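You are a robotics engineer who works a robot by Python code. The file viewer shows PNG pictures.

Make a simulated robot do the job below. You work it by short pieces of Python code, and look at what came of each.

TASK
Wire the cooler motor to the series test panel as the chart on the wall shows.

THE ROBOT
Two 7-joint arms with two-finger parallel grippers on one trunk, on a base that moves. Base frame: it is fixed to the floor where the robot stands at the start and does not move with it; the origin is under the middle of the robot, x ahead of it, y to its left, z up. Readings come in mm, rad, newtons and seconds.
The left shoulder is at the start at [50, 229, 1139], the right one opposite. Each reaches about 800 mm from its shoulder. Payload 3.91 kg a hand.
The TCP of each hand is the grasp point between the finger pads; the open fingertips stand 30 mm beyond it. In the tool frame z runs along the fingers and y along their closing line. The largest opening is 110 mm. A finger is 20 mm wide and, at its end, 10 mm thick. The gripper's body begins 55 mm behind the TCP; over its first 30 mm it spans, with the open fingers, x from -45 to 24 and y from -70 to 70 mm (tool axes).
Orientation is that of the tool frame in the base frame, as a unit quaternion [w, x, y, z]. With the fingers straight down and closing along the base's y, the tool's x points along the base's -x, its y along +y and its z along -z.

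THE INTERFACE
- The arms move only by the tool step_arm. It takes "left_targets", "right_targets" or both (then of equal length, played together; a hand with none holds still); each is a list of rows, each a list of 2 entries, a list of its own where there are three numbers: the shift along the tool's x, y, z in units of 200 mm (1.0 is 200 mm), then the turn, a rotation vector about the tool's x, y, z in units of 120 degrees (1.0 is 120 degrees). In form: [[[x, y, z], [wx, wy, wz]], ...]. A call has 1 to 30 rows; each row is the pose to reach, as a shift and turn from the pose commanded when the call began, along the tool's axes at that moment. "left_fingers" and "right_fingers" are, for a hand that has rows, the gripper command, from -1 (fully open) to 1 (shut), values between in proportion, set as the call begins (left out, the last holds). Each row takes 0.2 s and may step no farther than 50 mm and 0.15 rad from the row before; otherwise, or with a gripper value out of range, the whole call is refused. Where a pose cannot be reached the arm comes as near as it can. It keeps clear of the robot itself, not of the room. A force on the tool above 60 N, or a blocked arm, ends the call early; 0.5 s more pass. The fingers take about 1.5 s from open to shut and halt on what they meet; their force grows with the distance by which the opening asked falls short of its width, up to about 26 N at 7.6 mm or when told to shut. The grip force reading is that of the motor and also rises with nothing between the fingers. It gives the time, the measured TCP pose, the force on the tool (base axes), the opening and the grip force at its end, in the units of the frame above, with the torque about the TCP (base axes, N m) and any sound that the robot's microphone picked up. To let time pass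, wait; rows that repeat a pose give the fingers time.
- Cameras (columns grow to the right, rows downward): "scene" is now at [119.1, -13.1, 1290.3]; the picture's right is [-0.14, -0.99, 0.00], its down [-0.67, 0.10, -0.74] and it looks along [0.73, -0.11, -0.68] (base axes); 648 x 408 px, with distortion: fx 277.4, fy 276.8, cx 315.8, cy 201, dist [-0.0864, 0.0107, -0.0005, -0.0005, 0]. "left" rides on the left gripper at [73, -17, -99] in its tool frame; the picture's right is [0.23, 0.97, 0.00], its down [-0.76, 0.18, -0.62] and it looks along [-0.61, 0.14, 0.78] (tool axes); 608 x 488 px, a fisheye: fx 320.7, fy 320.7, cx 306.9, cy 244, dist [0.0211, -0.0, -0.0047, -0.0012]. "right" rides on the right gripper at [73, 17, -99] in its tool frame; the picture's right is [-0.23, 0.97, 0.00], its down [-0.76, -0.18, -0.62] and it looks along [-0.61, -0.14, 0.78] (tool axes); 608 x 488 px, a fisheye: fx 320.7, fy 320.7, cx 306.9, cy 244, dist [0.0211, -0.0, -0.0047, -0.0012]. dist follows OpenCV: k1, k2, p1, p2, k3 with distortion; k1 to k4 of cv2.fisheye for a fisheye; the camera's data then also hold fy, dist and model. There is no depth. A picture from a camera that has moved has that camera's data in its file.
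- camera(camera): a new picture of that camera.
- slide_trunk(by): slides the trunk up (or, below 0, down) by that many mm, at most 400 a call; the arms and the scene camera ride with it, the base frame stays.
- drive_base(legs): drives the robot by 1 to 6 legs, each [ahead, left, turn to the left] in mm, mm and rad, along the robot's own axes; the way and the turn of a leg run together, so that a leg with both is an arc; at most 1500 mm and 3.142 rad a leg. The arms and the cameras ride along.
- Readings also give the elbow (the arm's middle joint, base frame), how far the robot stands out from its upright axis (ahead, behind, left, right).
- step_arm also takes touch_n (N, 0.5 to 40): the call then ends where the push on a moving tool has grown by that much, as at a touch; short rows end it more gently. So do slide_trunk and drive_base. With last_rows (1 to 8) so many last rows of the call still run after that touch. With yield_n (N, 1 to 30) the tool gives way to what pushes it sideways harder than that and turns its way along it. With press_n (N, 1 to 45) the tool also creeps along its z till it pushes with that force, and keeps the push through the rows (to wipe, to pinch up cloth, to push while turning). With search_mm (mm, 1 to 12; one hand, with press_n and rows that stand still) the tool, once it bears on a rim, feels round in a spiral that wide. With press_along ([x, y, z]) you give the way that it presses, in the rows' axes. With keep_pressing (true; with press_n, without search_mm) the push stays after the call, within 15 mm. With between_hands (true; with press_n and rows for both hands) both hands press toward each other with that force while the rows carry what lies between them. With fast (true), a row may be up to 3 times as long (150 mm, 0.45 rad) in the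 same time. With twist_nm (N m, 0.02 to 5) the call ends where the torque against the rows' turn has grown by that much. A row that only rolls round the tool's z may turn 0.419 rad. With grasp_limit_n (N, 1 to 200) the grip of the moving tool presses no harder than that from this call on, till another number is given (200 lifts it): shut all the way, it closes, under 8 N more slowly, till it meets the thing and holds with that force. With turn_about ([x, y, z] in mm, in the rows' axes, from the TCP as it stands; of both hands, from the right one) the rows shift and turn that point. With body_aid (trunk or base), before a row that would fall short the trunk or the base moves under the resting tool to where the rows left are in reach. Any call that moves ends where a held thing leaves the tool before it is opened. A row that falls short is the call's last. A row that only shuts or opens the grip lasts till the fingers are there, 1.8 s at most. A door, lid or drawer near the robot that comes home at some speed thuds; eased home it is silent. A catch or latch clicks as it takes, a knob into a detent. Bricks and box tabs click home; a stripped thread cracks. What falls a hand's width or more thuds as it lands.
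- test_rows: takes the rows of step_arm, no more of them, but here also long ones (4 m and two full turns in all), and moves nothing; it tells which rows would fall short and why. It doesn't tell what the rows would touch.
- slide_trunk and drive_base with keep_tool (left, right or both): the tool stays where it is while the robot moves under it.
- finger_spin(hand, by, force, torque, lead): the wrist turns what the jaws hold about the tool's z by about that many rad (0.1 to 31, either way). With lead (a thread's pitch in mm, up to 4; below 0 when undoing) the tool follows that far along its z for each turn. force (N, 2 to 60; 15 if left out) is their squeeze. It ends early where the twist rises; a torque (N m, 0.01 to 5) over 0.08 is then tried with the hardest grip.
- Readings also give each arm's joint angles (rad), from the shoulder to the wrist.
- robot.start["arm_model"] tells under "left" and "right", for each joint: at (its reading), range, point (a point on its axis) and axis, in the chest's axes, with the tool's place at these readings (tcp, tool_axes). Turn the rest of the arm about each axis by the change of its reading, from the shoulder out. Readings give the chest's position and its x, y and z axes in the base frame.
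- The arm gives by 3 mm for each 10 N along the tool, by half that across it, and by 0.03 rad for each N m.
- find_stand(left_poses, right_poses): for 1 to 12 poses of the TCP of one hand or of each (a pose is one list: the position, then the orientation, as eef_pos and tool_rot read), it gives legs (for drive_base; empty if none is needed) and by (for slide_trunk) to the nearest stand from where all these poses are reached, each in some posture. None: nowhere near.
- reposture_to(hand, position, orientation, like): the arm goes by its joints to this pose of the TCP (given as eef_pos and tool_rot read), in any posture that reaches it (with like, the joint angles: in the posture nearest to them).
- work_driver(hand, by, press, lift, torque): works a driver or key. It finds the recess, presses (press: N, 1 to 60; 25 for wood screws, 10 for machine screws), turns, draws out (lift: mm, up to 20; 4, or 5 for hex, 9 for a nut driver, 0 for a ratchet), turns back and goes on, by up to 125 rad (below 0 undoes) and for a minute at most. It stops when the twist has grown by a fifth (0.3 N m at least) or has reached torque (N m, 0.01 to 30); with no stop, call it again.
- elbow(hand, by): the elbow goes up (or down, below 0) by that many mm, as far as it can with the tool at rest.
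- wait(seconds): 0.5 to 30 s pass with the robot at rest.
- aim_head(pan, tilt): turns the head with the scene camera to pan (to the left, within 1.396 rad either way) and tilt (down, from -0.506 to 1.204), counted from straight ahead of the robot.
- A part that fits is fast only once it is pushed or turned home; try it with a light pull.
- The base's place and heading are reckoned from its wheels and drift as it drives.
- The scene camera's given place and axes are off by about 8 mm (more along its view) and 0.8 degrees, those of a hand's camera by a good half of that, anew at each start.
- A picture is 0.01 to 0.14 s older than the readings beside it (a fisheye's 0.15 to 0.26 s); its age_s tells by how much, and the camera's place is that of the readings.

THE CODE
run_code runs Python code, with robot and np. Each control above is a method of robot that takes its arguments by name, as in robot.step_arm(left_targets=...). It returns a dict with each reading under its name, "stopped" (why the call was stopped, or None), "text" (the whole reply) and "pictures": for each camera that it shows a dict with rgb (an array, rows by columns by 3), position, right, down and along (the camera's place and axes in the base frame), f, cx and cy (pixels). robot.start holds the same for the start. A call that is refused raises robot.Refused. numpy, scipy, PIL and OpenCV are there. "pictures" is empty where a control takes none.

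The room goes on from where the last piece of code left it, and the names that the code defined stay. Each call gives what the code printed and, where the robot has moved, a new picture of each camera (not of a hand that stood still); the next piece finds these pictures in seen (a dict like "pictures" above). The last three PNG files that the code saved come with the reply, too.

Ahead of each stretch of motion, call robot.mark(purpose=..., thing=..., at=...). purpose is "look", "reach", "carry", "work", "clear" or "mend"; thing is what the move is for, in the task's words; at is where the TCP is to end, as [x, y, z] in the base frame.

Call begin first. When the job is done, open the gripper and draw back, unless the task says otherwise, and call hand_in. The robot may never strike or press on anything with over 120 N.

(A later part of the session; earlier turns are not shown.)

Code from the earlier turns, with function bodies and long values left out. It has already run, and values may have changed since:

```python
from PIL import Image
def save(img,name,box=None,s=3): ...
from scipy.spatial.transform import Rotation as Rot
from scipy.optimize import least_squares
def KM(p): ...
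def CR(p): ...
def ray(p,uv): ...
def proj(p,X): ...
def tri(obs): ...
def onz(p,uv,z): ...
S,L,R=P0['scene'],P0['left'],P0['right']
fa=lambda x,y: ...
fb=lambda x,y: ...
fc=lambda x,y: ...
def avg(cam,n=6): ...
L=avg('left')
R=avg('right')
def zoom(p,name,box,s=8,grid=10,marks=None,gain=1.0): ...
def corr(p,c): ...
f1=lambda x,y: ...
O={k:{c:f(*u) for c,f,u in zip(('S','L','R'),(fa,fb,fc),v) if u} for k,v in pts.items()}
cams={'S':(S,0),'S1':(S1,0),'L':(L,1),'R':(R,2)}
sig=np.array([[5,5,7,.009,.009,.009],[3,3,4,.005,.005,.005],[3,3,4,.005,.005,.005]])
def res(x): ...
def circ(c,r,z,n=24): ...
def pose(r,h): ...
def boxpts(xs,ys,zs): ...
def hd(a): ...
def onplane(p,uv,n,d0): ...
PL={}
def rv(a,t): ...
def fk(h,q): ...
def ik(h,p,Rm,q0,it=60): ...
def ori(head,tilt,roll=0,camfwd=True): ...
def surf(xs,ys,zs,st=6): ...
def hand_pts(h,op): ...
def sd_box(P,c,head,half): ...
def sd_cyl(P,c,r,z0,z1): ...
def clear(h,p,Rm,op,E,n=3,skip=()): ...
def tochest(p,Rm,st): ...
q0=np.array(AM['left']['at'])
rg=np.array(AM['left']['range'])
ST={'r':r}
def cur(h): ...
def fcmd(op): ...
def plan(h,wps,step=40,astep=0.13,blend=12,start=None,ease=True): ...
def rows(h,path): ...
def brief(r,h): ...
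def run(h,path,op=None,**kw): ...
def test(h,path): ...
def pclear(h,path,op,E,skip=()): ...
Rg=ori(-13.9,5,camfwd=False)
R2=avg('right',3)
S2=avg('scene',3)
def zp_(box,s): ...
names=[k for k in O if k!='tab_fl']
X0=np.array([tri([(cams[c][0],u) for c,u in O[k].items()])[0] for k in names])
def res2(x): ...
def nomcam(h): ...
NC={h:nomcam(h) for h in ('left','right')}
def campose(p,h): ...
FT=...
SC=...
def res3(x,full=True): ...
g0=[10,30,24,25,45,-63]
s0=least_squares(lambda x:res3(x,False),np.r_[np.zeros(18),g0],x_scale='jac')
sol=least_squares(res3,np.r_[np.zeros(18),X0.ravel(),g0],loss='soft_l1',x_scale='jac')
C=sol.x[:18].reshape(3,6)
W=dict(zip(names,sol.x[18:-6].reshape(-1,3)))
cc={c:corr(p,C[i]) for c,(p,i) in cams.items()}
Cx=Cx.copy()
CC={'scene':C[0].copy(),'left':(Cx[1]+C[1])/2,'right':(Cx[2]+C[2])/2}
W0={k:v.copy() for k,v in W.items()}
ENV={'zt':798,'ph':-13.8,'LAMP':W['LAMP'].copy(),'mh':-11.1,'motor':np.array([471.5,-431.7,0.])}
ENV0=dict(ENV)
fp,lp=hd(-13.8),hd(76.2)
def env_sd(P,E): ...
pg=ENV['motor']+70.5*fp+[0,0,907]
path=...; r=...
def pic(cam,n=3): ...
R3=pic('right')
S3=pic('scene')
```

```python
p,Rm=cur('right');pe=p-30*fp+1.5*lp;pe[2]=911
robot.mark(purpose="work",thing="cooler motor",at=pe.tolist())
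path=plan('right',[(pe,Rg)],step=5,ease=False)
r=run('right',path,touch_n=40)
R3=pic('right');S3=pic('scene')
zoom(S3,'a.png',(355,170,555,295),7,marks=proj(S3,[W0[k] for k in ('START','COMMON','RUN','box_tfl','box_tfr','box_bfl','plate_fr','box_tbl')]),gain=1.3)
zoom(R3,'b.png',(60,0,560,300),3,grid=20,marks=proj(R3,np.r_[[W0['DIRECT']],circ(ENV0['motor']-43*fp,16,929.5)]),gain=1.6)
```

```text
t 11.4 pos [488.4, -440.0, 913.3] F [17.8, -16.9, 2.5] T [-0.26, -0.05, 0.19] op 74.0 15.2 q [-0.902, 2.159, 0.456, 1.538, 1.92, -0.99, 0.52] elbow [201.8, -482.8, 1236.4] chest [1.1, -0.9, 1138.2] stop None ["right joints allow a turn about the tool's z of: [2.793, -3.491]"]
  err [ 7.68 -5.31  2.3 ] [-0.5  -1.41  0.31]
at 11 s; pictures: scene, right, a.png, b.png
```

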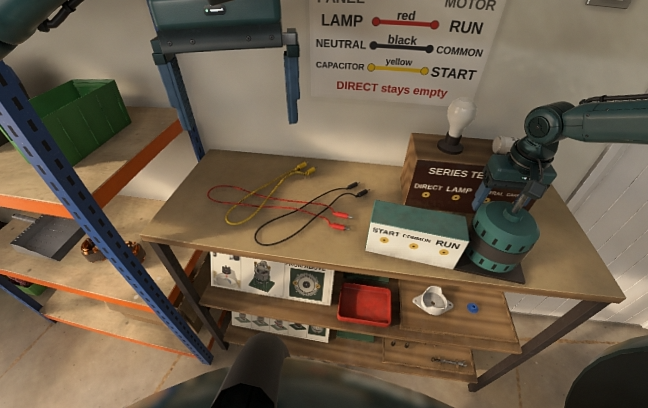

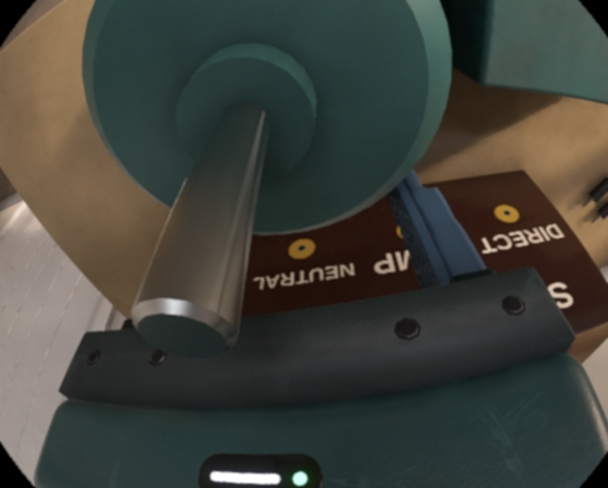

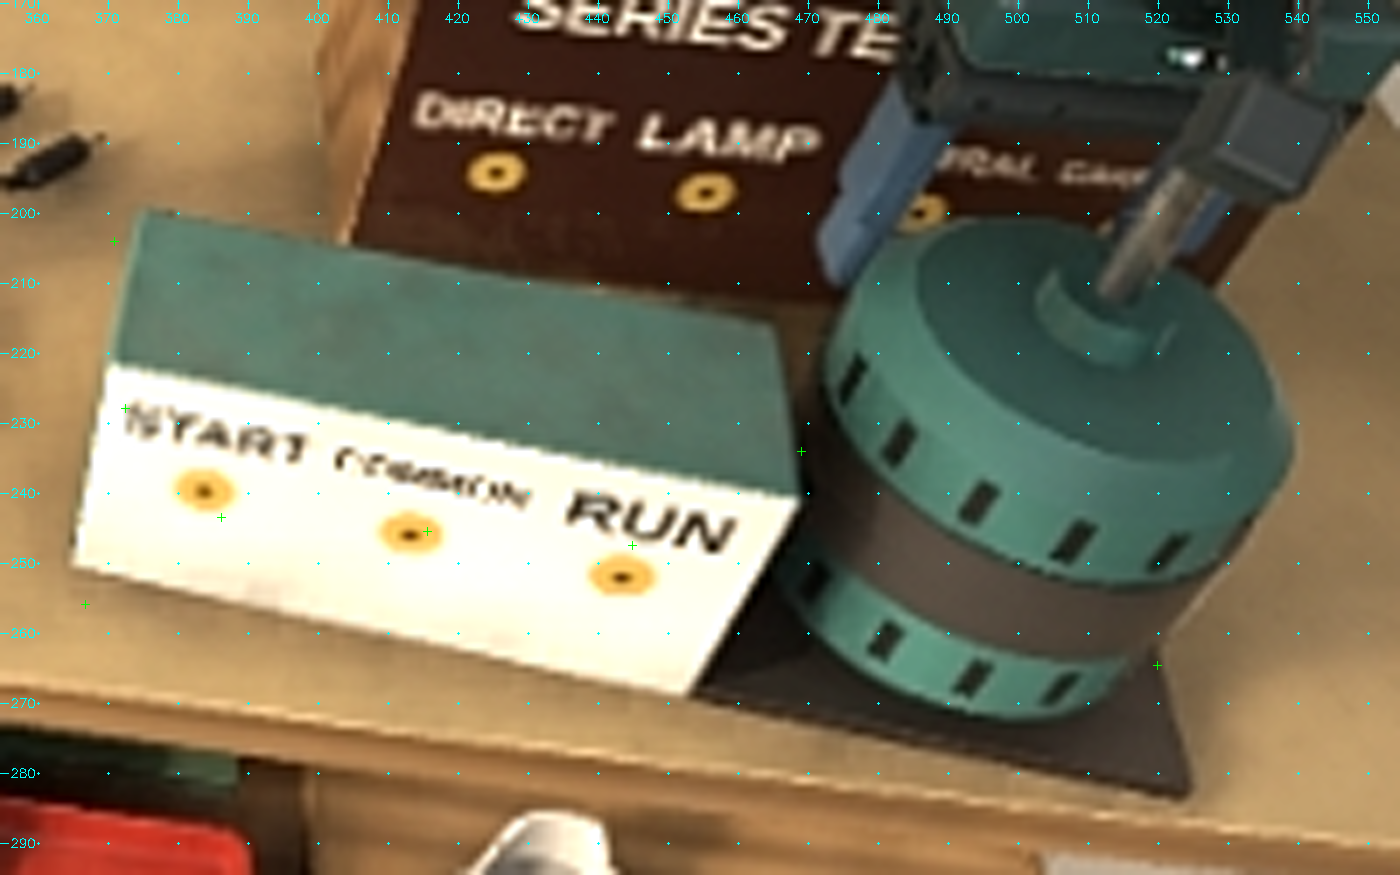

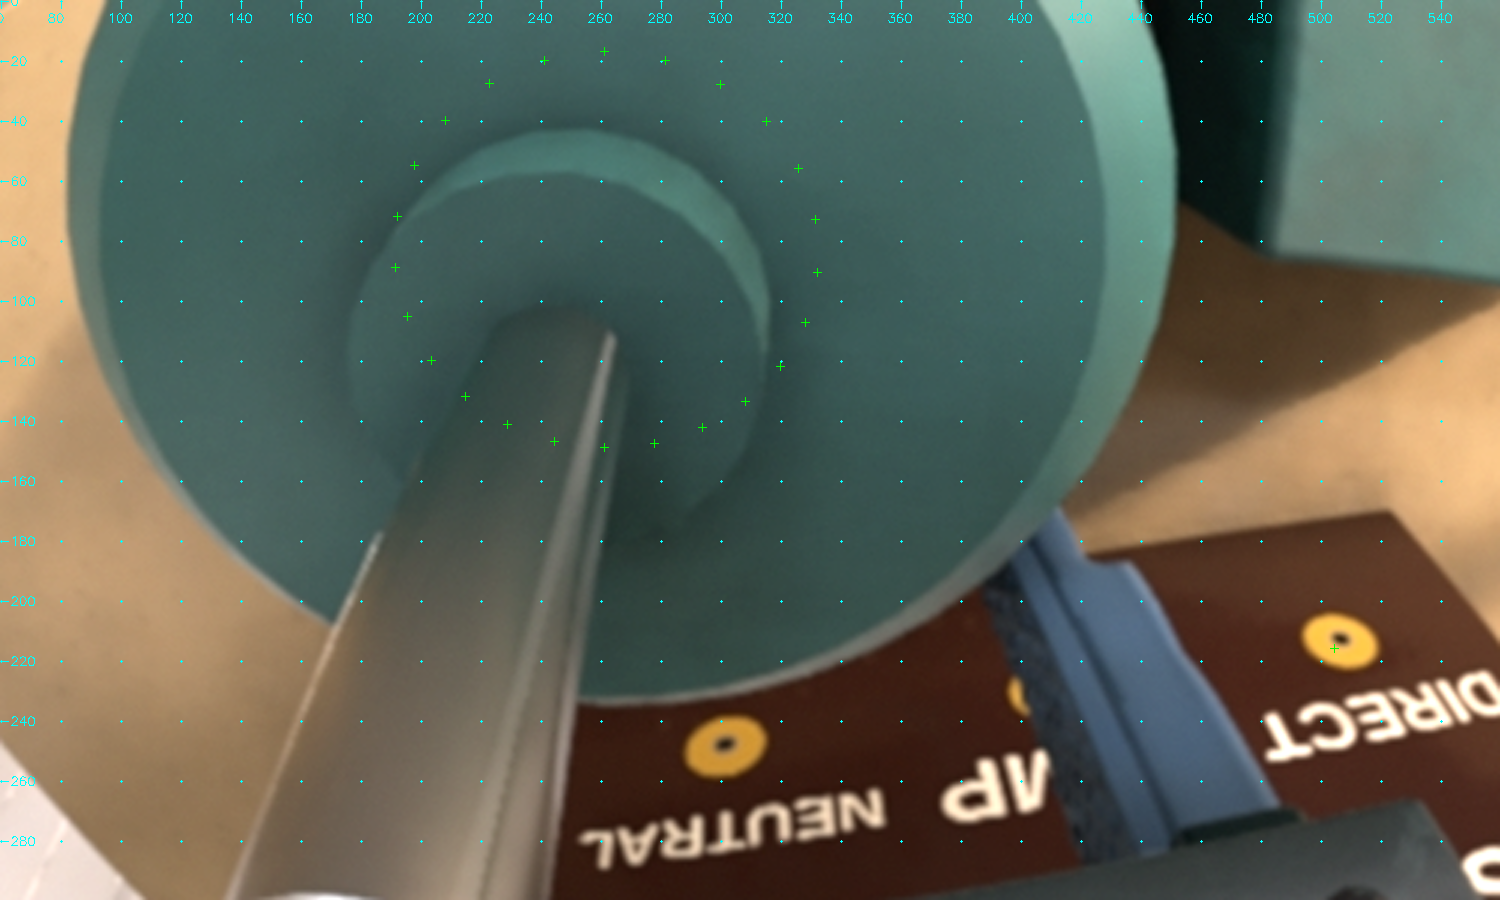

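```python
mot=onz(R3,(246,119),929.5);print(mot,mot-ENV0['motor'],(mot-ENV0['motor'])@fp)
CMD={}
def cur(h): return CMD[h] if CMD.get(h) else pose(ST['r'],h)
def run(h,path,op=None,**kw):
    a={h+'_targets':rows(h,path)}
    if op is not None:a[h+'_fingers']=fcmd(op)
    r=robot.step_arm(**a,**kw);ST['r']=r;brief(r,h)
    CMD[h]=None if (r['stopped'] or 'press_n' in kw or 'yield_n' in kw) else path[-1]
    p,Rm=pose(r,h);print('  err',p-path[-1][0],np.degrees(Rot.from_matrix(Rm@path[-1][1].T).as_rotvec()));return r
CMD['right']=(pe,Rg)
ENV=dict(ENV0,motor=mot*[1,1,0]-6.5*fp,mh=-24)
pc=W0['LAMP']-42*lp-17*fp;pc[2]=899
path=plan('right',[(pe-6.5*fp,Rg)],step=4,ease=False);path+=[path[-1]]
p2=plan('right',[(pc-25*fp+[0,0,10],Rg),(pc,Rg)],step=18,blend=6,start=path[-1]);pclear('right',p2,70,ENV)
r=run('right',path)
robot.mark(purpose="reach",thing="series test panel",at=pc.tolist())
r=run('right',p2)
```

```text
[ 434.94 -428.42  929.5 ] [-36.56   3.28 929.5 ] -36.28469738399761
6 rows; clear [(-8.6, 'fing', 'motor', 0), (3.5, 'fing', 'panel', 5), (9.7, 'body', 'panel', 5), (16.5, 'body', 'shaft', 0), (17.6, 'body', 'bulb', 5)]
t 12.6 pos [480.6, -439.3, 913.4] F [15.8, -16.5, 2.1] T [-0.12, -0.09, 0.15] op 73.4 11.3 q [-0.88, 2.145, 0.442, 1.569, 1.906, -0.995, 0.538] elbow [198.1, -484.8, 1238.2] chest [1.2, -1.0, 1138.2] stop None ["right joints allow a turn about the tool's z of: [2.793, -3.491]"]
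  err [ 6.19 -6.16  2.4 ] [-0.54 -0.82  0.2 ]
t 13.7 pos [517.9, -433.1, 909.5] F [-0.2, -0.5, -0.8] T [0.02, 0.01, -0.03] op 69.4 0.2 q [-1.03, 2.255, 0.532, 1.381, 2.025, -1.012, 0.454] elbow [232.3, -463.6, 1228.8] chest [0.0, -0.1, 1138.8] stop stopped in row 4 (right hand): the held thing left the tool; the commanded pose is now the measured one ["right joints allow a turn about the tool's z of: [2.793, -3.491]", 'stopped in row 4 (right hand): the held thing left the tool; the commanded pose is now the measured one']
  err [-32.02   6.06  10.5 ] [0.03 0.03 0.11]
at 14 s; pictures: scene, right
```

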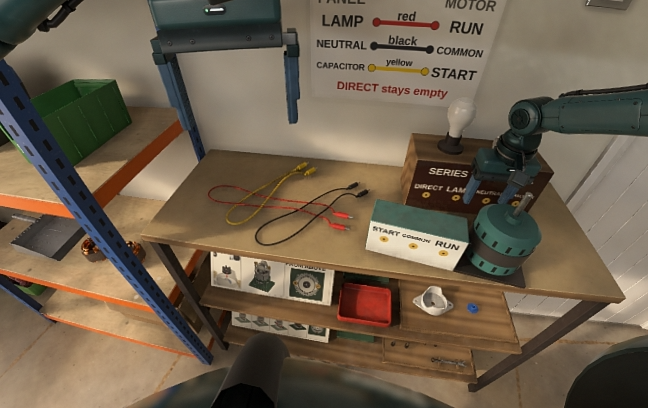

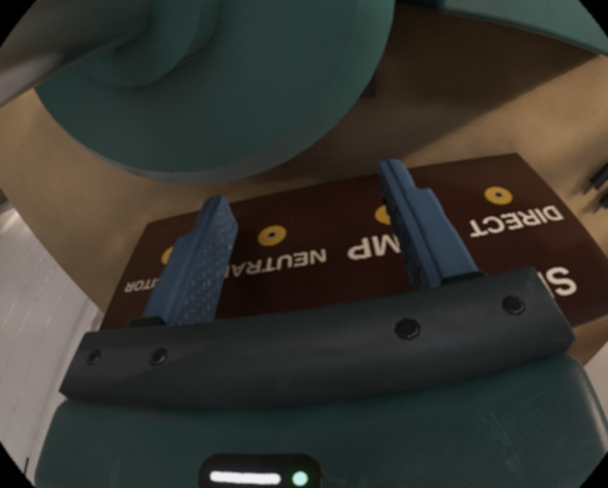

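```python
path=plan('right',[(pc,Rg)],step=12,ease=False)
r=run('right',path)
robot.mark(purpose="work",thing="series test panel",at=(pc+47*fp).tolist())
path=plan('right',[(pc+24*fp,Rg)],step=5,ease=False)
r=run('right',path,touch_n=36)
S3=pic('scene')
zoom(S3,'a.png',(355,90,575,295),6,marks=proj(S3,[W0[k] for k in ('DIRECT','pan_tfl','pan_tbl','pan_tfr','pan_bfl','shaft1')]),gain=1.3)
```

```text
t 14.8 pos [548.8, -439.3, 897.5] F [-0.4, -0.1, -1.1] T [0.02, -0.01, 0.01] op 69.4 0.0 q [-1.162, 2.332, 0.6, 1.185, 2.101, -1.026, 0.356] elbow [261.2, -445.1, 1211.6] chest [0.0, -0.3, 1138.8] stop None ["right joints allow a turn about the tool's z of: [2.793, -3.316]"]
  err [-1.12 -0.14 -1.5 ] [0.03 0.03 0.11]
t 16.3 pos [559.8, -442.2, 895.1] F [-27.1, 6.3, 0.5] T [0.21, 0.81, 0.11] op 69.4 0.0 q [-1.162, 2.513, 0.339, 1.028, 2.477, -1.0, 0.157] elbow [290.2, -403.7, 1224.1] chest [-1.9, -0.3, 1138.9] stop None ["right joints allow a turn about the tool's z of: [2.793, -3.142]"]
  err [-13.42   2.69  -3.9 ] [0.47 2.75 0.22]
at 16 s; pictures: scene, right, a.png
```

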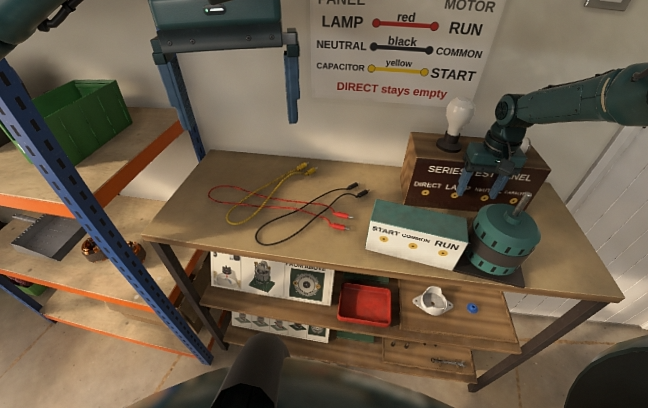

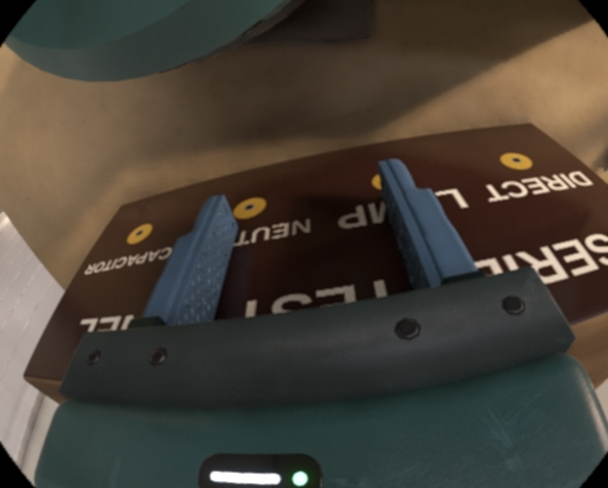

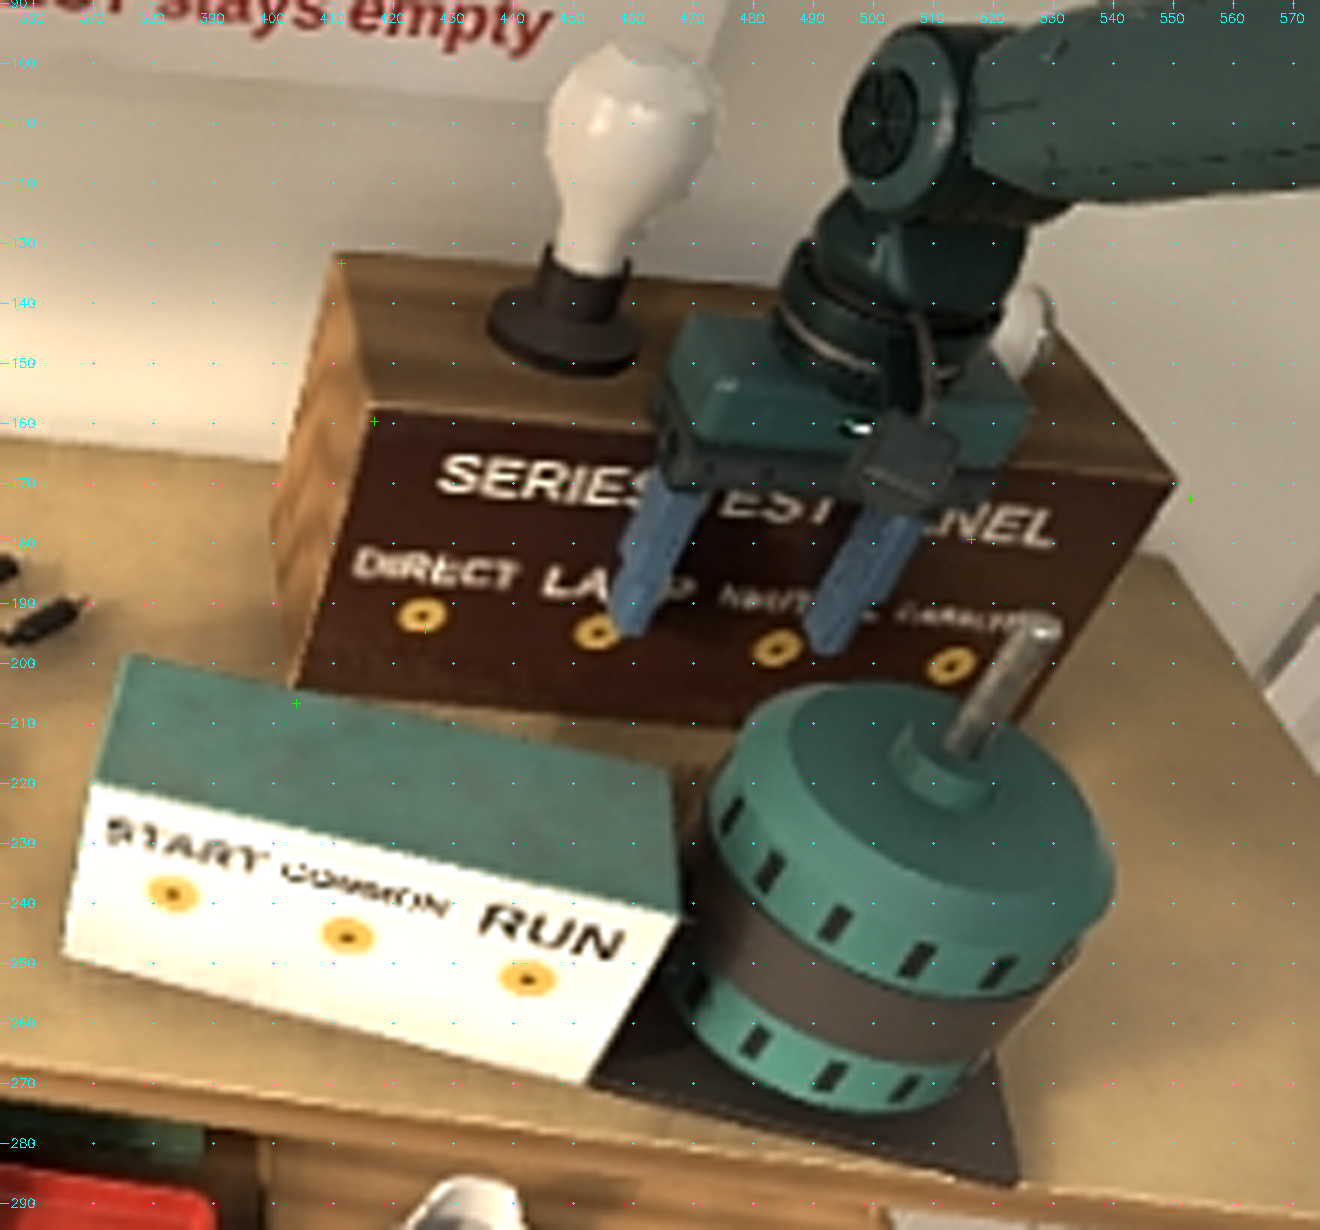

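```python
z_=zp_((355,90),6)
for k,u in (('DIRECT',(422,614)),('pan_tfl',(368,403)),('pan_tfr',(1178,481)),('shaft1',(1037,628)),('START',(173,893)),('COMMON',(348,936)),('RUN',(528,978))):
    x=onz(S3,z_(*u),W0[k][2]);print(k,x,x-W0[k],(x-W0[k])@fp)
    if k in('START','COMMON','RUN','shaft1'):W[k]=x
R3=pic('right');x=onz(R3,(516,161),W0['DIRECT'][2]);print((x-W0['DIRECT'])@fp)
path=plan('right',[(pc+58*fp+[0,0,2],ori(-13.9,6,camfwd=False))],step=5,ease=False);test('right',path)
r=run('right',path,touch_n=15)
S3=pic('scene')
zoom(S3,'a.png',(355,90,575,295),6,marks=proj(S3,[W0[k]+42*fp for k in ('DIRECT','pan_tfl','pan_tbl','pan_tfr','pan_bfl')]),gain=1.3)
```

```text
DIRECT [ 603.43 -333.78  846.71] [ 9.38 -2.78 -0.  ] 9.771527332496994
pan_tfl [ 616.01 -290.61  945.43] [11.9  -2.38  0.  ] 12.127114255794577
pan_tfr [ 541.1  -592.15  945.53] [10.58 -3.58  0.  ] 11.123865232343285
shaft1 [ 428.33 -425.02  982.1 ] [-43.11   6.79   0.  ] -43.48592047286283
START [ 467.76 -188.61  844.87] [13.15  2.38  0.  ] 12.20652565541596
COMMON [ 442.65 -243.81  844.75] [-0.22  6.5   0.  ] -1.7665450695162315
RUN [ 418.34 -299.19  844.71] [-12.77  10.23   0.  ] -14.839761384232458
6.814798741814548
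right hand would fall short: row 2, 3, 4, 5, 6, 7 (row 2: joint 1, 2 at its end (1 is at the shoulder); short by 5.0 mm and 0.0 rad; another posture of the arm reaches the last pose; with body_aid the robot looks for a place from which the rows are in reach)
t 16.9 pos [564.9, -443.0, 895.3] F [-26.4, 8.4, 0.2] T [0.24, 0.82, 0.23] op 69.4 0.2 q [-1.168, 2.557, 0.267, 0.993, 2.58, -0.991, 0.103] elbow [296.7, -395.2, 1223.7] chest [-1.6, 1.0, 1139.8] stop None ['right hand out of reach, approached as far as the arm can: row 2 (row 2: joint 1, 2 at its end (1 is at the shoulder); short by 5.0 mm and 0.0 rad)', "right joints allow a turn about the tool's z of: [2.793, -3.142]"]
  err [-41.34  10.    -5.7 ] [0.71 3.72 0.34]
at 17 s; pictures: scene, right, a.png
```

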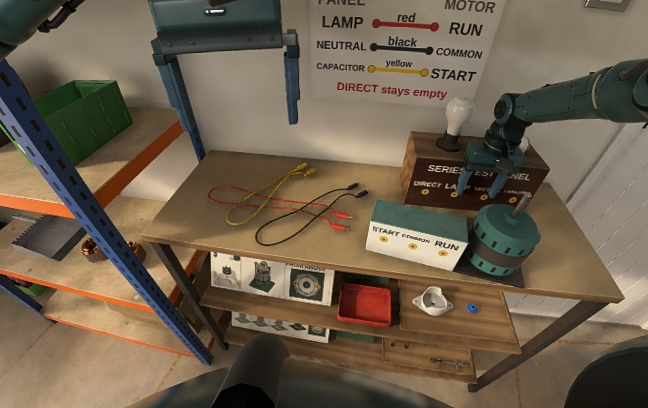

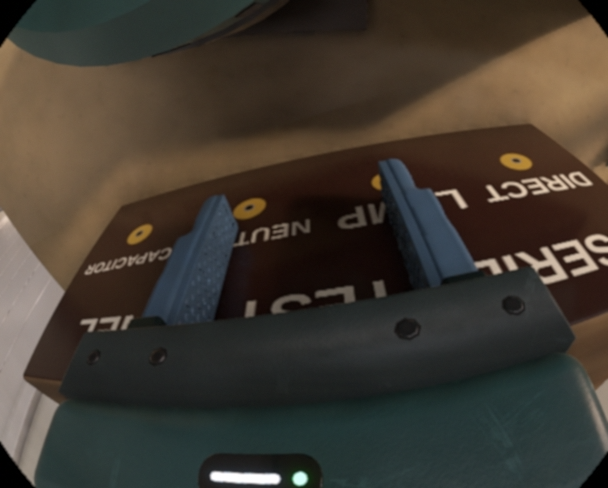

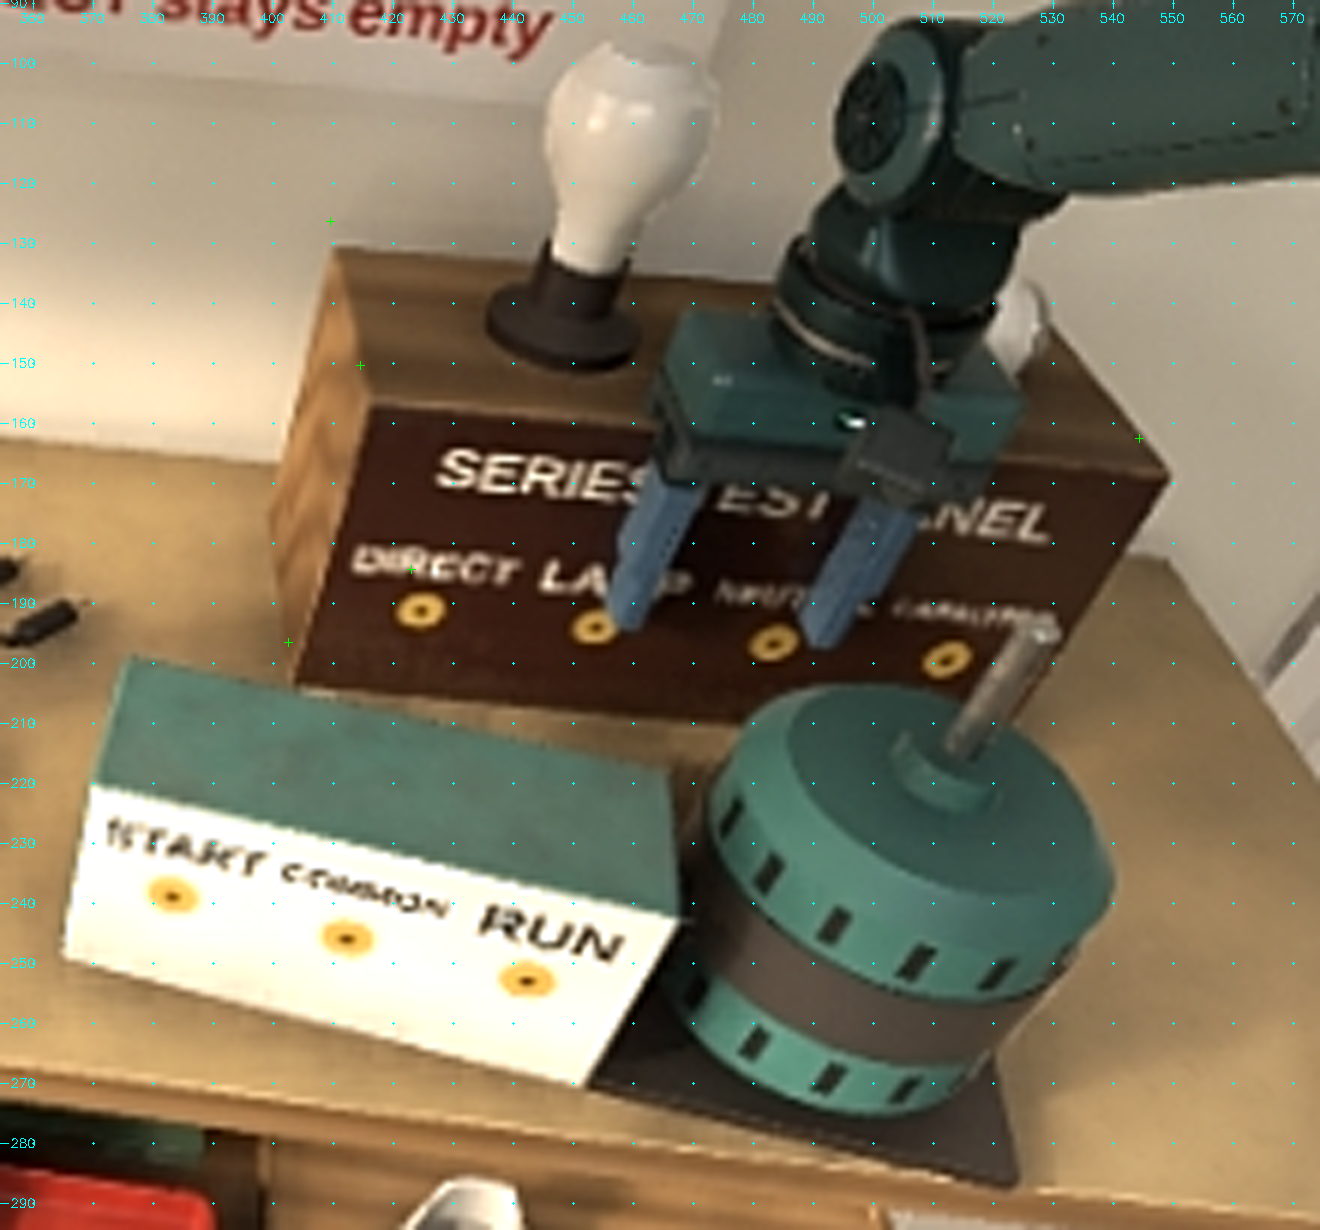

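```python
CMD['right']=None
def test(h,path):
    t=robot.test_rows(**{h+'_targets':rows(h,path)})['text'];print(t);return t.startswith('every row')
qr=ST['r']['right_joint angles']
for z in (1100,1080,1060,1040):
    q,e,a,P=ik('right',*tochest(pc+60*fp+[0,0,2],ori(-13.9,6,camfwd=False),(0,0,0,z)),qr);print(z,q,e,a)
T=[]
for k,(c,hh) in PL.items(): Rm=ori(hh,21);T.append((k,W[k]-Rm@[0,0,23],Rm))
for k in ('START','RUN'): Rm=ori(-24,21);T.append((k,W[k]-75*hd(-24)-Rm@[0,0,23],Rm))
for k,dv in (('LAMP',0),('CAP',-147)):
    Rm=ori(-13.9,21);T.append((k,W0['LAMP']+dv*lp+25*fp-Rm@[0,0,23],Rm))
for u0,v0,hh,z in [(40,0,-35,1060),(40,0,-45,1060),(40,60,-35,1060),(20,40,-45,1060),(110,-230,-30,1060),(100,-200,-40,1060),(100,-260,-30,1060)]:
    b=u0*hd(-14.9)+v0*hd(75.1);st=(b[0],b[1],hh,z);o=[]
    for k,p,Rm in T:
        q,e,a,P=ik('left',*tochest(p,Rm,st),q0)
        o.append(f"{k}:{e:.0f}/{np.linalg.norm(P[5]-P[1]):.0f}/{np.minimum(q-rg[:,0],rg[:,1]-q).min():.2f}")
    print(u0,v0,hh,z,' '.join(o))
print(ST['r']['text'])
```

```text
1100 [-1.13  2.51  0.58  0.79  2.34 -1.16  0.14] 63.30228495256226 6.165130314561041
1080 [-1.13  2.51  0.62  0.77  2.3  -1.21  0.14] 50.16722761738366 4.928412666625353
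1060 [-1.13  2.5   0.66  0.76  2.26 -1.26  0.15] 38.65686672474734 3.8294268460841434
1040 [-1.13  2.5   0.71  0.74  2.23 -1.32  0.15] 28.851980778276598 2.880613743356479
40 0 -35 1060 red1:0/416/0.74 red2:0/453/0.75 blk1:0/498/0.85 blk2:0/516/0.86 yel1:0/545/0.86 yel2:0/567/0.85 START:0/301/0.27 RUN:0/393/0.50 LAMP:20/611/0.02 CAP:156/606/0.15
40 0 -45 1060 red1:0/380/0.58 red2:0/417/0.74 blk1:0/460/0.84 blk2:0/479/0.86 yel1:0/512/0.88 yel2:0/537/0.87 START:0/261/0.12 RUN:0/357/0.49 LAMP:0/584/0.49 CAP:84/611/0.02
40 60 -35 1060 red1:0/432/0.77 red2:0/468/0.76 blk1:0/520/0.86 blk2:0/535/0.86 yel1:0/549/0.86 yel2:0/568/0.85 START:0/350/0.46 RUN:0/448/0.33 LAMP:85/611/0.02 CAP:236/608/0.15
20 40 -45 1060 red1:0/407/0.70 red2:0/444/0.77 blk1:0/492/0.85 blk2:0/509/0.86 yel1:0/533/0.87 yel2:0/554/0.86 START:0/305/0.29 RUN:0/402/0.56 LAMP:15/611/0.02 CAP:117/605/0.19
110 -230 -30 1060 red1:0/381/0.58 red2:0/414/0.72 blk1:0/425/0.78 blk2:0/457/0.87 yel1:0/536/0.84 yel2:0/569/0.80 START:134/232/0.02 RUN:64/232/0.02 LAMP:0/449/0.63 CAP:0/538/0.46
100 -200 -40 1060 red1:0/355/0.48 red2:0/388/0.62 blk1:0/400/0.67 blk2:0/431/0.81 yel1:0/510/0.92 yel2:0/544/0.87 START:187/232/0.02 RUN:71/232/0.02 LAMP:0/432/0.59 CAP:0/526/0.62
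100 -260 -30 1060 red1:0/401/0.67 red2:0/434/0.69 blk1:0/440/0.85 blk2:0/473/0.87 yel1:0/557/0.81 yel2:0/591/0.61 START:127/232/0.02 RUN:81/232/0.02 LAMP:0/444/0.63 CAP:0/526/0.55
t: 16.9
left_eef_pos: [412.3, 43.9, 1177.0]
left_tool_rot: [0.0, 0.0, 1.0, -0.001]
left_force: [0.1, -0.2, 0.7]
left_torque: [0.02, 0.0, -0.01]
left_opening: 110.1
left_gripper_force: 0.0
left_joint angles: [1.894, 0.309, -1.253, 1.532, -1.253, 1.981, -1.801]
left_elbow: [332.7, 304.2, 1241.4]
right_eef_pos: [564.9, -443.0, 895.3]
right_tool_rot: [0.019, 0.118, 0.993, -0.004]
right_force: [-26.4, 8.4, 0.2]
right_torque: [0.24, 0.82, 0.23]
right_opening: 69.4
right_gripper_force: 0.2
right_joint angles: [-1.168, 2.557, 0.267, 0.993, 2.58, -0.991, 0.103]
right_elbow: [296.7, -395.2, 1223.7]
right hand out of reach, approached as far as the arm can: row 2 (row 2: joint 1, 2 at its end (1 is at the shoulder); short by 5.0 mm and 0.0 rad)
right joints allow a turn about the tool's z of: [2.793, -3.142]
trunk travel left (down, up): [-359.0, 144.0]
robot x, y, heading: [1.3, -0.8, 0.001]
stands out: [610.0, 295.0, 372.0, 503.0]
chest position: [-1.6, 1.0, 1139.8]
chest axes: [[1.0, 0.0, 0.0022], [0.0, 1.0, -0.0006], [-0.0022, 0.0006, 1.0]]
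head pan, tilt: [-0.098, 0.75]
at 17 s; pictures: none, as the robot has not moved
```

```python
CMD['right']=(pc+28.8*fp,ori(-13.9,5.2,camfwd=False))
ENV=dict(ENV0,motor=np.array([428.3,-425.5,0]),mh=-24,LAMP=W0['LAMP']+41*fp)
tg=(pc+54*fp+[0,0,1],ori(-13.9,14.5,camfwd=False))
print(clear('right',tg[0]-13*fp-[0,0,4],ori(-13.9,12,camfwd=False),70,ENV,5))
path=plan('right',[tg],step=4.5,astep=.03,ease=False)
if test('right',path):
    r=run('right',path,touch_n=15)
    S3=pic('scene');R3=pic('right')
    zoom(S3,'a.png',(355,90,575,295),6,marks=proj(S3,[W0[k]+42*fp for k in ('DIRECT','pan_tfl','pan_tbl','pan_tfr','pan_bfl')]),gain=1.3)
    zoom(R3,'b.png',(440,110,600,240),6,marks=proj(R3,[W0['DIRECT']+d*fp for d in (32,42,52)]),gain=1.3)
```

```text
[(0.9, 'fing', 'panel'), (9.6, 'body', 'panel'), (24.5, 'body', 'bulb'), (29.5, 'body', 'cap'), (37.3, 'cam', 'shaft')]
every row is in reach
t 18.6 pos [589.9, -450.6, 896.4] F [-26.6, 6.5, 0.9] T [0.16, 0.76, 0.16] op 69.4 0.0 q [-1.15, 2.532, 0.29, 1.042, 2.487, -0.808, 0.164] elbow [292.2, -402.0, 1226.4] chest [-2.9, 1.3, 1138.2] stop None ["right joints allow a turn about the tool's z of: [2.793, -3.142]"]
  err [-12.46   1.44  -3.6 ] [0.28 2.44 0.34]
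at 19 s; pictures: scene, right, a.png, b.png
```

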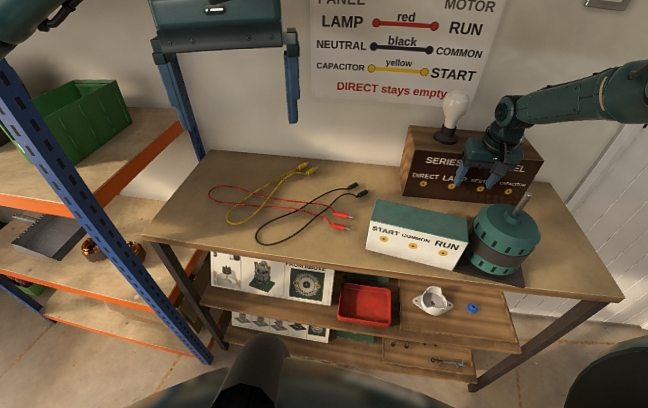

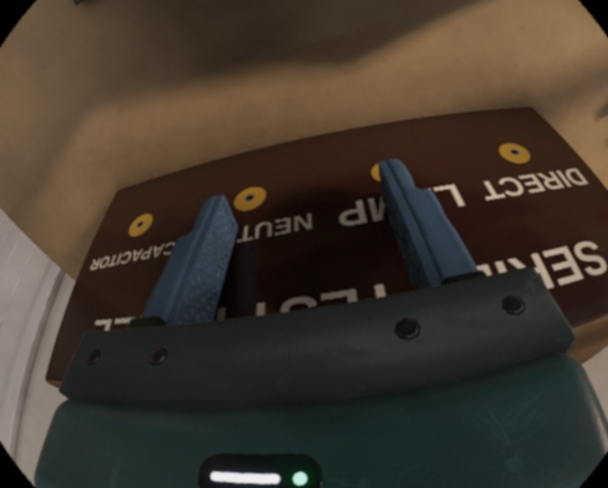

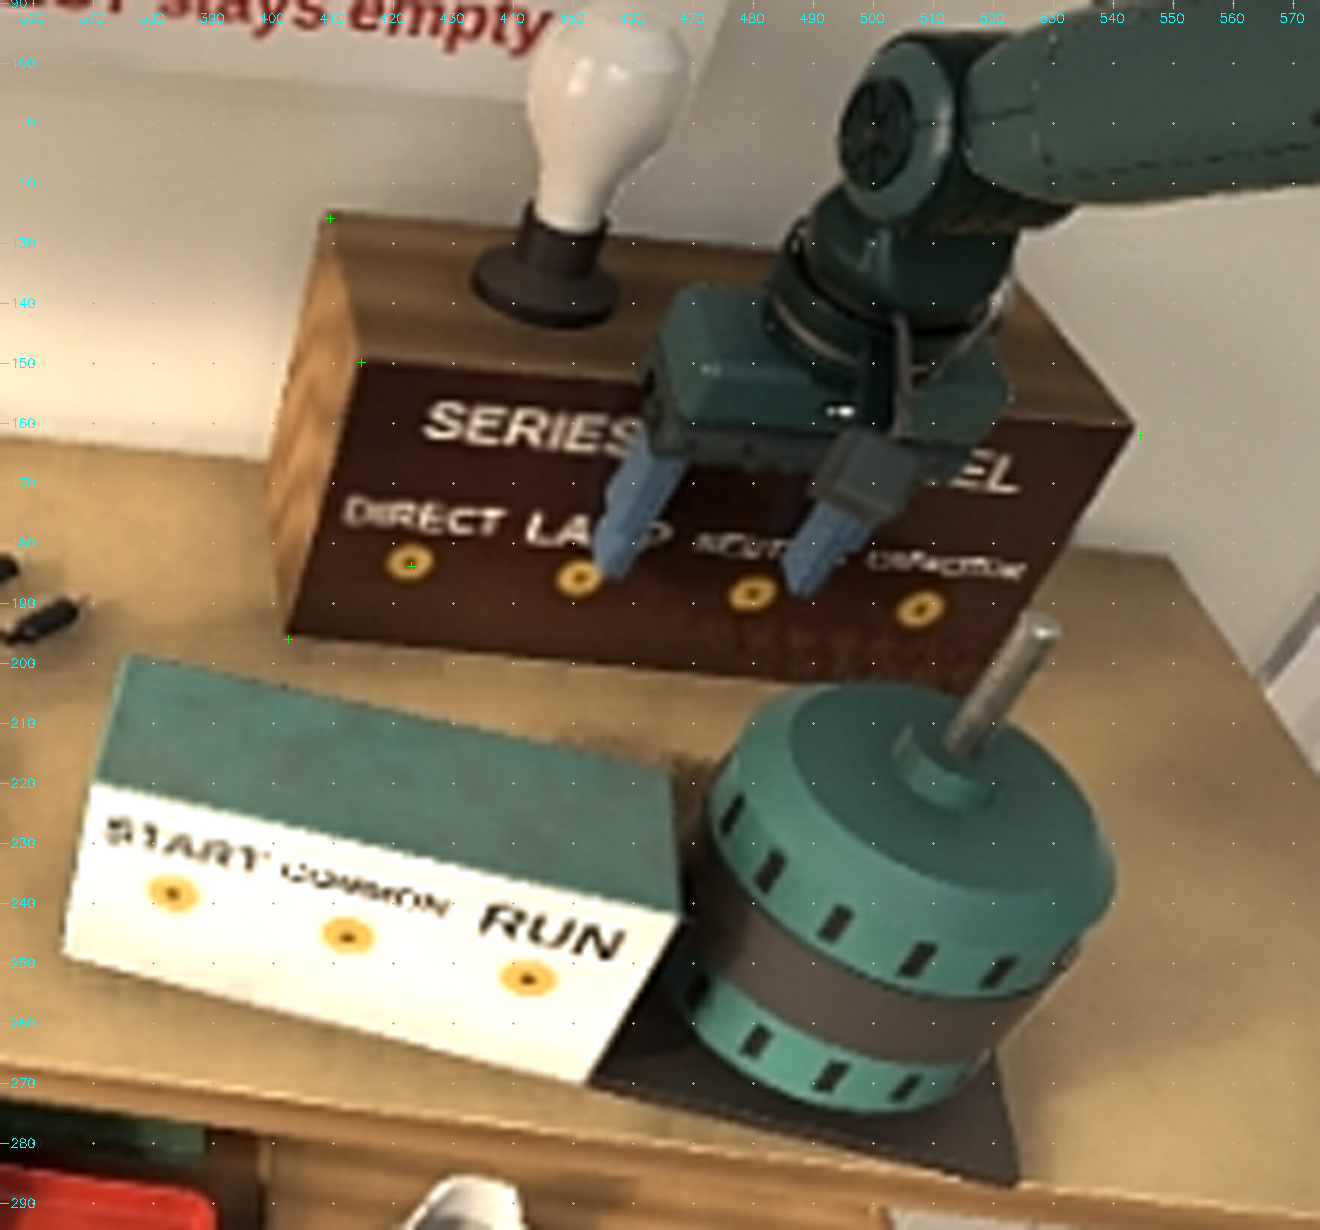

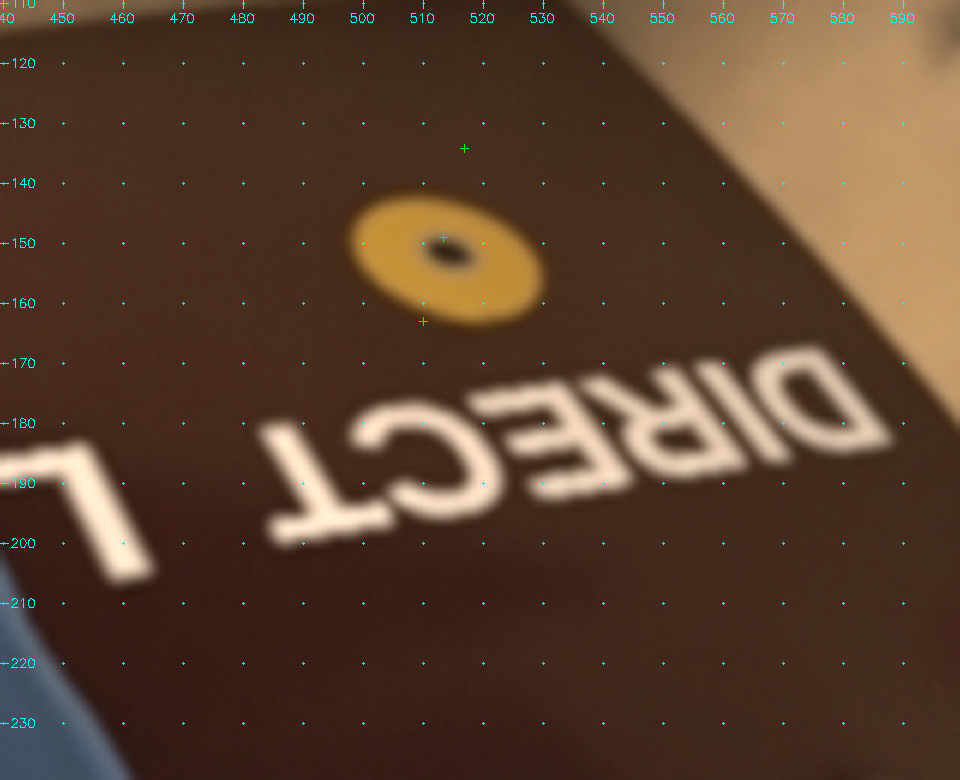

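```python
ENV=dict(ENV0,motor=np.array([428.3,-425.5,0]),mh=-24,LAMP=W0['LAMP']+43*fp)
for k,d in (('DIRECT',73.6),('LAMP',0),('NEUTRAL',-73.6),('CAP',-147.2)): W[k]=ENV['LAMP']+d*lp
for u in [(600,345),(640,330),(565,400)]: print([onz(S3,u,z) for z in (0,500,900,1150)])
print('door bottom',onz(S3,(505,308),0),onz(S3,(645,320),0))
for u0,v0,hh,z in [(40,0,-35,1139),(30,0,-40,1139),(80,-200,-40,1139),(70,-190,-40,1139),(80,-220,-40,1139)]:
    b=u0*hd(-14.9)+v0*hd(75.1);st=(b[0],b[1],hh,z);o=[]
    for k,p,Rm in T:
        q,e,a,P=ik('left',*tochest(p,Rm,st),q0)
        o.append(f"{k}:{e:.0f}/{np.linalg.norm(P[5]-P[1]):.0f}/{np.minimum(q-rg[:,0],rg[:,1]-q).min():.2f}")
    print(u0,v0,hh,z,b,' '.join(o))
bA=30*hd(-14.9);stA=(bA[0],bA[1],-40,0);dB=50*hd(-14.9)-200*hd(75.1)
Rp=ori(55,35,camfwd=False);pp=np.array([285,-470,915.])
print(clear('right',pp,Rp,110,ENV),clear('right',pp+dB/2,Rp,110,ENV),clear('right',pp+dB,Rp,110,ENV))
def handcam(h,p,Rm):
    c=dict(NC[h]);c['position']=p+Rm@c['position'];c['right'],c['down'],c['along']=(Rm@CR(NC[h])).T;return corr(c,CC[h])
c=handcam('right',pp,Rp);print(c['position'],proj(c,[W[k] for k in ('START','COMMON','RUN')]))
c=handcam('right',pp+dB,Rp);print(c['position'],proj(c,[W[k] for k in ('LAMP','NEUTRAL','CAP')]))
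pk,Rk=tochest(pp,Rp,stA);print(pk,Rk)
p,Rm=cur('right')
path=plan('right',[(p-35*fp+[0,0,8],Rm),(p-55*fp+[0,0,150],ori(-5,14,camfwd=False)),([500,-330,1060],ori(45,25,camfwd=False)),(pk+[0,0,100],Rk)]);pclear('right',path,110,ENV);test('right',path)
```

```text
[array([  380.06, -1387.89,     0.  ]), array([ 274.38, -856.23,  500.  ]), array([ 189.83, -430.9 ,  900.  ]), array([ 136.99, -165.07, 1150.  ])]
[array([  406.77, -1668.48,     0.  ]), array([  290.75, -1028.21,   500.  ]), array([ 197.93, -515.99,  900.  ]), array([ 139.92, -195.85, 1150.  ])]
[array([  205.73, -1051.28,     0.  ]), array([ 167.53, -649.92,  500.  ]), array([ 136.97, -328.83,  900.  ]), array([ 117.87, -128.15, 1150.  ])]
door bottom [  631.36 -1016.23     0.  ] [  447.23 -1747.16     0.  ]
40 0 -35 1139 [ 38.66 -10.29   0.  ] red1:0/434/0.82 red2:0/469/0.87 blk1:0/513/0.99 blk2:0/531/1.00 yel1:0/558/0.93 yel2:0/581/0.73 START:0/315/0.32 RUN:0/404/0.49 LAMP:20/611/0.02 CAP:186/611/0.02
30 0 -40 1139 [28.99 -7.71  0.  ] red1:0/426/0.78 red2:0/461/0.90 blk1:0/504/0.99 blk2:0/522/1.00 yel1:0/552/0.99 yel2:0/575/0.79 START:0/302/0.27 RUN:0/391/0.56 LAMP:9/609/0.23 CAP:133/611/0.02
80 -200 -40 1139 [  25.88 -213.85    0.  ] red1:0/394/0.64 red2:0/426/0.78 blk1:0/437/0.84 blk2:0/467/0.98 yel1:0/543/1.05 yel2:0/575/0.79 START:108/232/0.02 RUN:33/232/0.02 LAMP:0/458/0.70 CAP:0/549/0.58
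70 -190 -40 1139 [  18.79 -201.61    0.  ] red1:0/399/0.66 red2:0/432/0.81 blk1:0/446/0.87 blk2:0/475/1.02 yel1:0/548/1.01 yel2:0/580/0.74 START:89/232/0.02 RUN:18/232/0.02 LAMP:0/472/0.71 CAP:0/562/0.53
80 -220 -40 1139 [  20.74 -233.17    0.  ] red1:0/401/0.67 red2:0/432/0.81 blk1:0/440/0.85 blk2:0/471/1.00 yel1:0/550/1.00 yel2:0/584/0.70 START:117/232/0.02 RUN:50/232/0.02 LAMP:0/449/0.70 CAP:0/535/0.66
[(36.0, 'fing', 'motor'), (81.0, 'fing', 'shaft'), (86.7, 'fing', 'table')] [(86.7, 'fing', 'table'), (118.8, 'fing', 'motor'), (140.1, 'cam', 'table')] [(86.7, 'fing', 'table'), (140.1, 'cam', 'table'), (148.3, 'body', 'table')]
[ 206.42 -551.56  952.04] [[350.21 254.89]
 [338.98 245.51]
 [323.4  233.35]]
[ 203.32 -757.69  952.04] [[273.43 279.23]
 [244.27 274.77]
 [207.99 268.92]]
[ 493.27 -189.57  915.  ] [[ 0.07 -1.   -0.05]
 [-0.82 -0.09  0.57]
 [-0.57  0.   -0.82]]
20 rows; clear [(3.9, 'fing', 'panel', 0), (19.4, 'body', 'panel', 0), (26.0, 'cam', 'shaft', 1), (31.1, 'body', 'bulb', 0), (36.5, 'body', 'cap', 0)]
every row is in reach
at 19 s; pictures: scene
```

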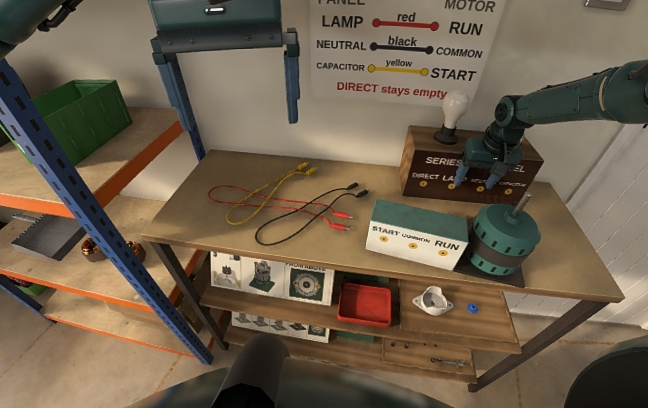

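```python
Rp=ori(55,48,camfwd=False);pp=np.array([258,-452,978.])
c=handcam('right',pp,Rp);print(c['position'],proj(c,[W[k] for k in ('START','COMMON','RUN')]))
c=handcam('right',pp+dB,Rp);print(c['position'],proj(c,[W[k] for k in ('LAMP','NEUTRAL','CAP')]))
pk,Rk=tochest(pp,Rp,stA);print(pk)
sw=[(rv(np.array([0,0,1.]),np.radians(-40*s))@pk+bA*s,rv(np.array([0,0,1.]),np.radians(-40*s))@Rk) for s in np.linspace(0,1,30)];pclear('right',sw,70,ENV)
p,Rm=cur('right')
path=plan('right',[(p-35*fp+[0,0,8],Rm),(p-55*fp+25*lp+[0,0,75],ori(-8,15,camfwd=False)),([520,-320,1010],ori(40,28,camfwd=False)),(pk,Rk)]);pclear('right',path,70,ENV);test('right',path)
print('left hand',cur('left')[0],'right wrist',pk-190*Rk[:,2])
Image.fromarray(np.hstack([zoom(q,None,(528,300,648,408),6,gain=3) for q in (S,S2)])).save('a.png')
print([proj(cc['R'],onz(S3,(620,335),z)) for z in (0,300,500,700,900)])
zoom(R,'b.png',(0,0,240,200),5,gain=1.5)
```

```text
[ 176.29 -538.03  988.92] [[310.86 164.49]
 [296.22 153.39]
 [276.54 139.45]]
[ 173.18 -744.17  988.92] [[241.37 193.84]
 [211.26 189.44]
 [174.58 184.39]]
[ 461.01 -193.14  978.  ]
30 rows; clear [(10.5, 'cam', 'shaft', 6), (16.2, 'body', 'shaft', 15), (24.6, 'fing', 'shaft', 16), (32.5, 'fing', 'motor', 20), (49.9, 'wrist', 'shaft', 10)]
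19 rows; clear [(4.0, 'fing', 'panel', 0), (19.4, 'body', 'panel', 0), (27.2, 'cam', 'shaft', 1), (31.2, 'body', 'bulb', 0), (36.6, 'body', 'cap', 0)]
every row is in reach
left hand [ 412.2   43.8 1176.9] right wrist [ 473.32 -333.8  1105.13]
[array([ 61.76, 146.88]), array([ 65.5 , 133.99]), array([ 70.06, 119.42]), array([78.95, 93.74]), array([102.38,  37.91])]
at 19 s; pictures: scene, a.png, b.png
```

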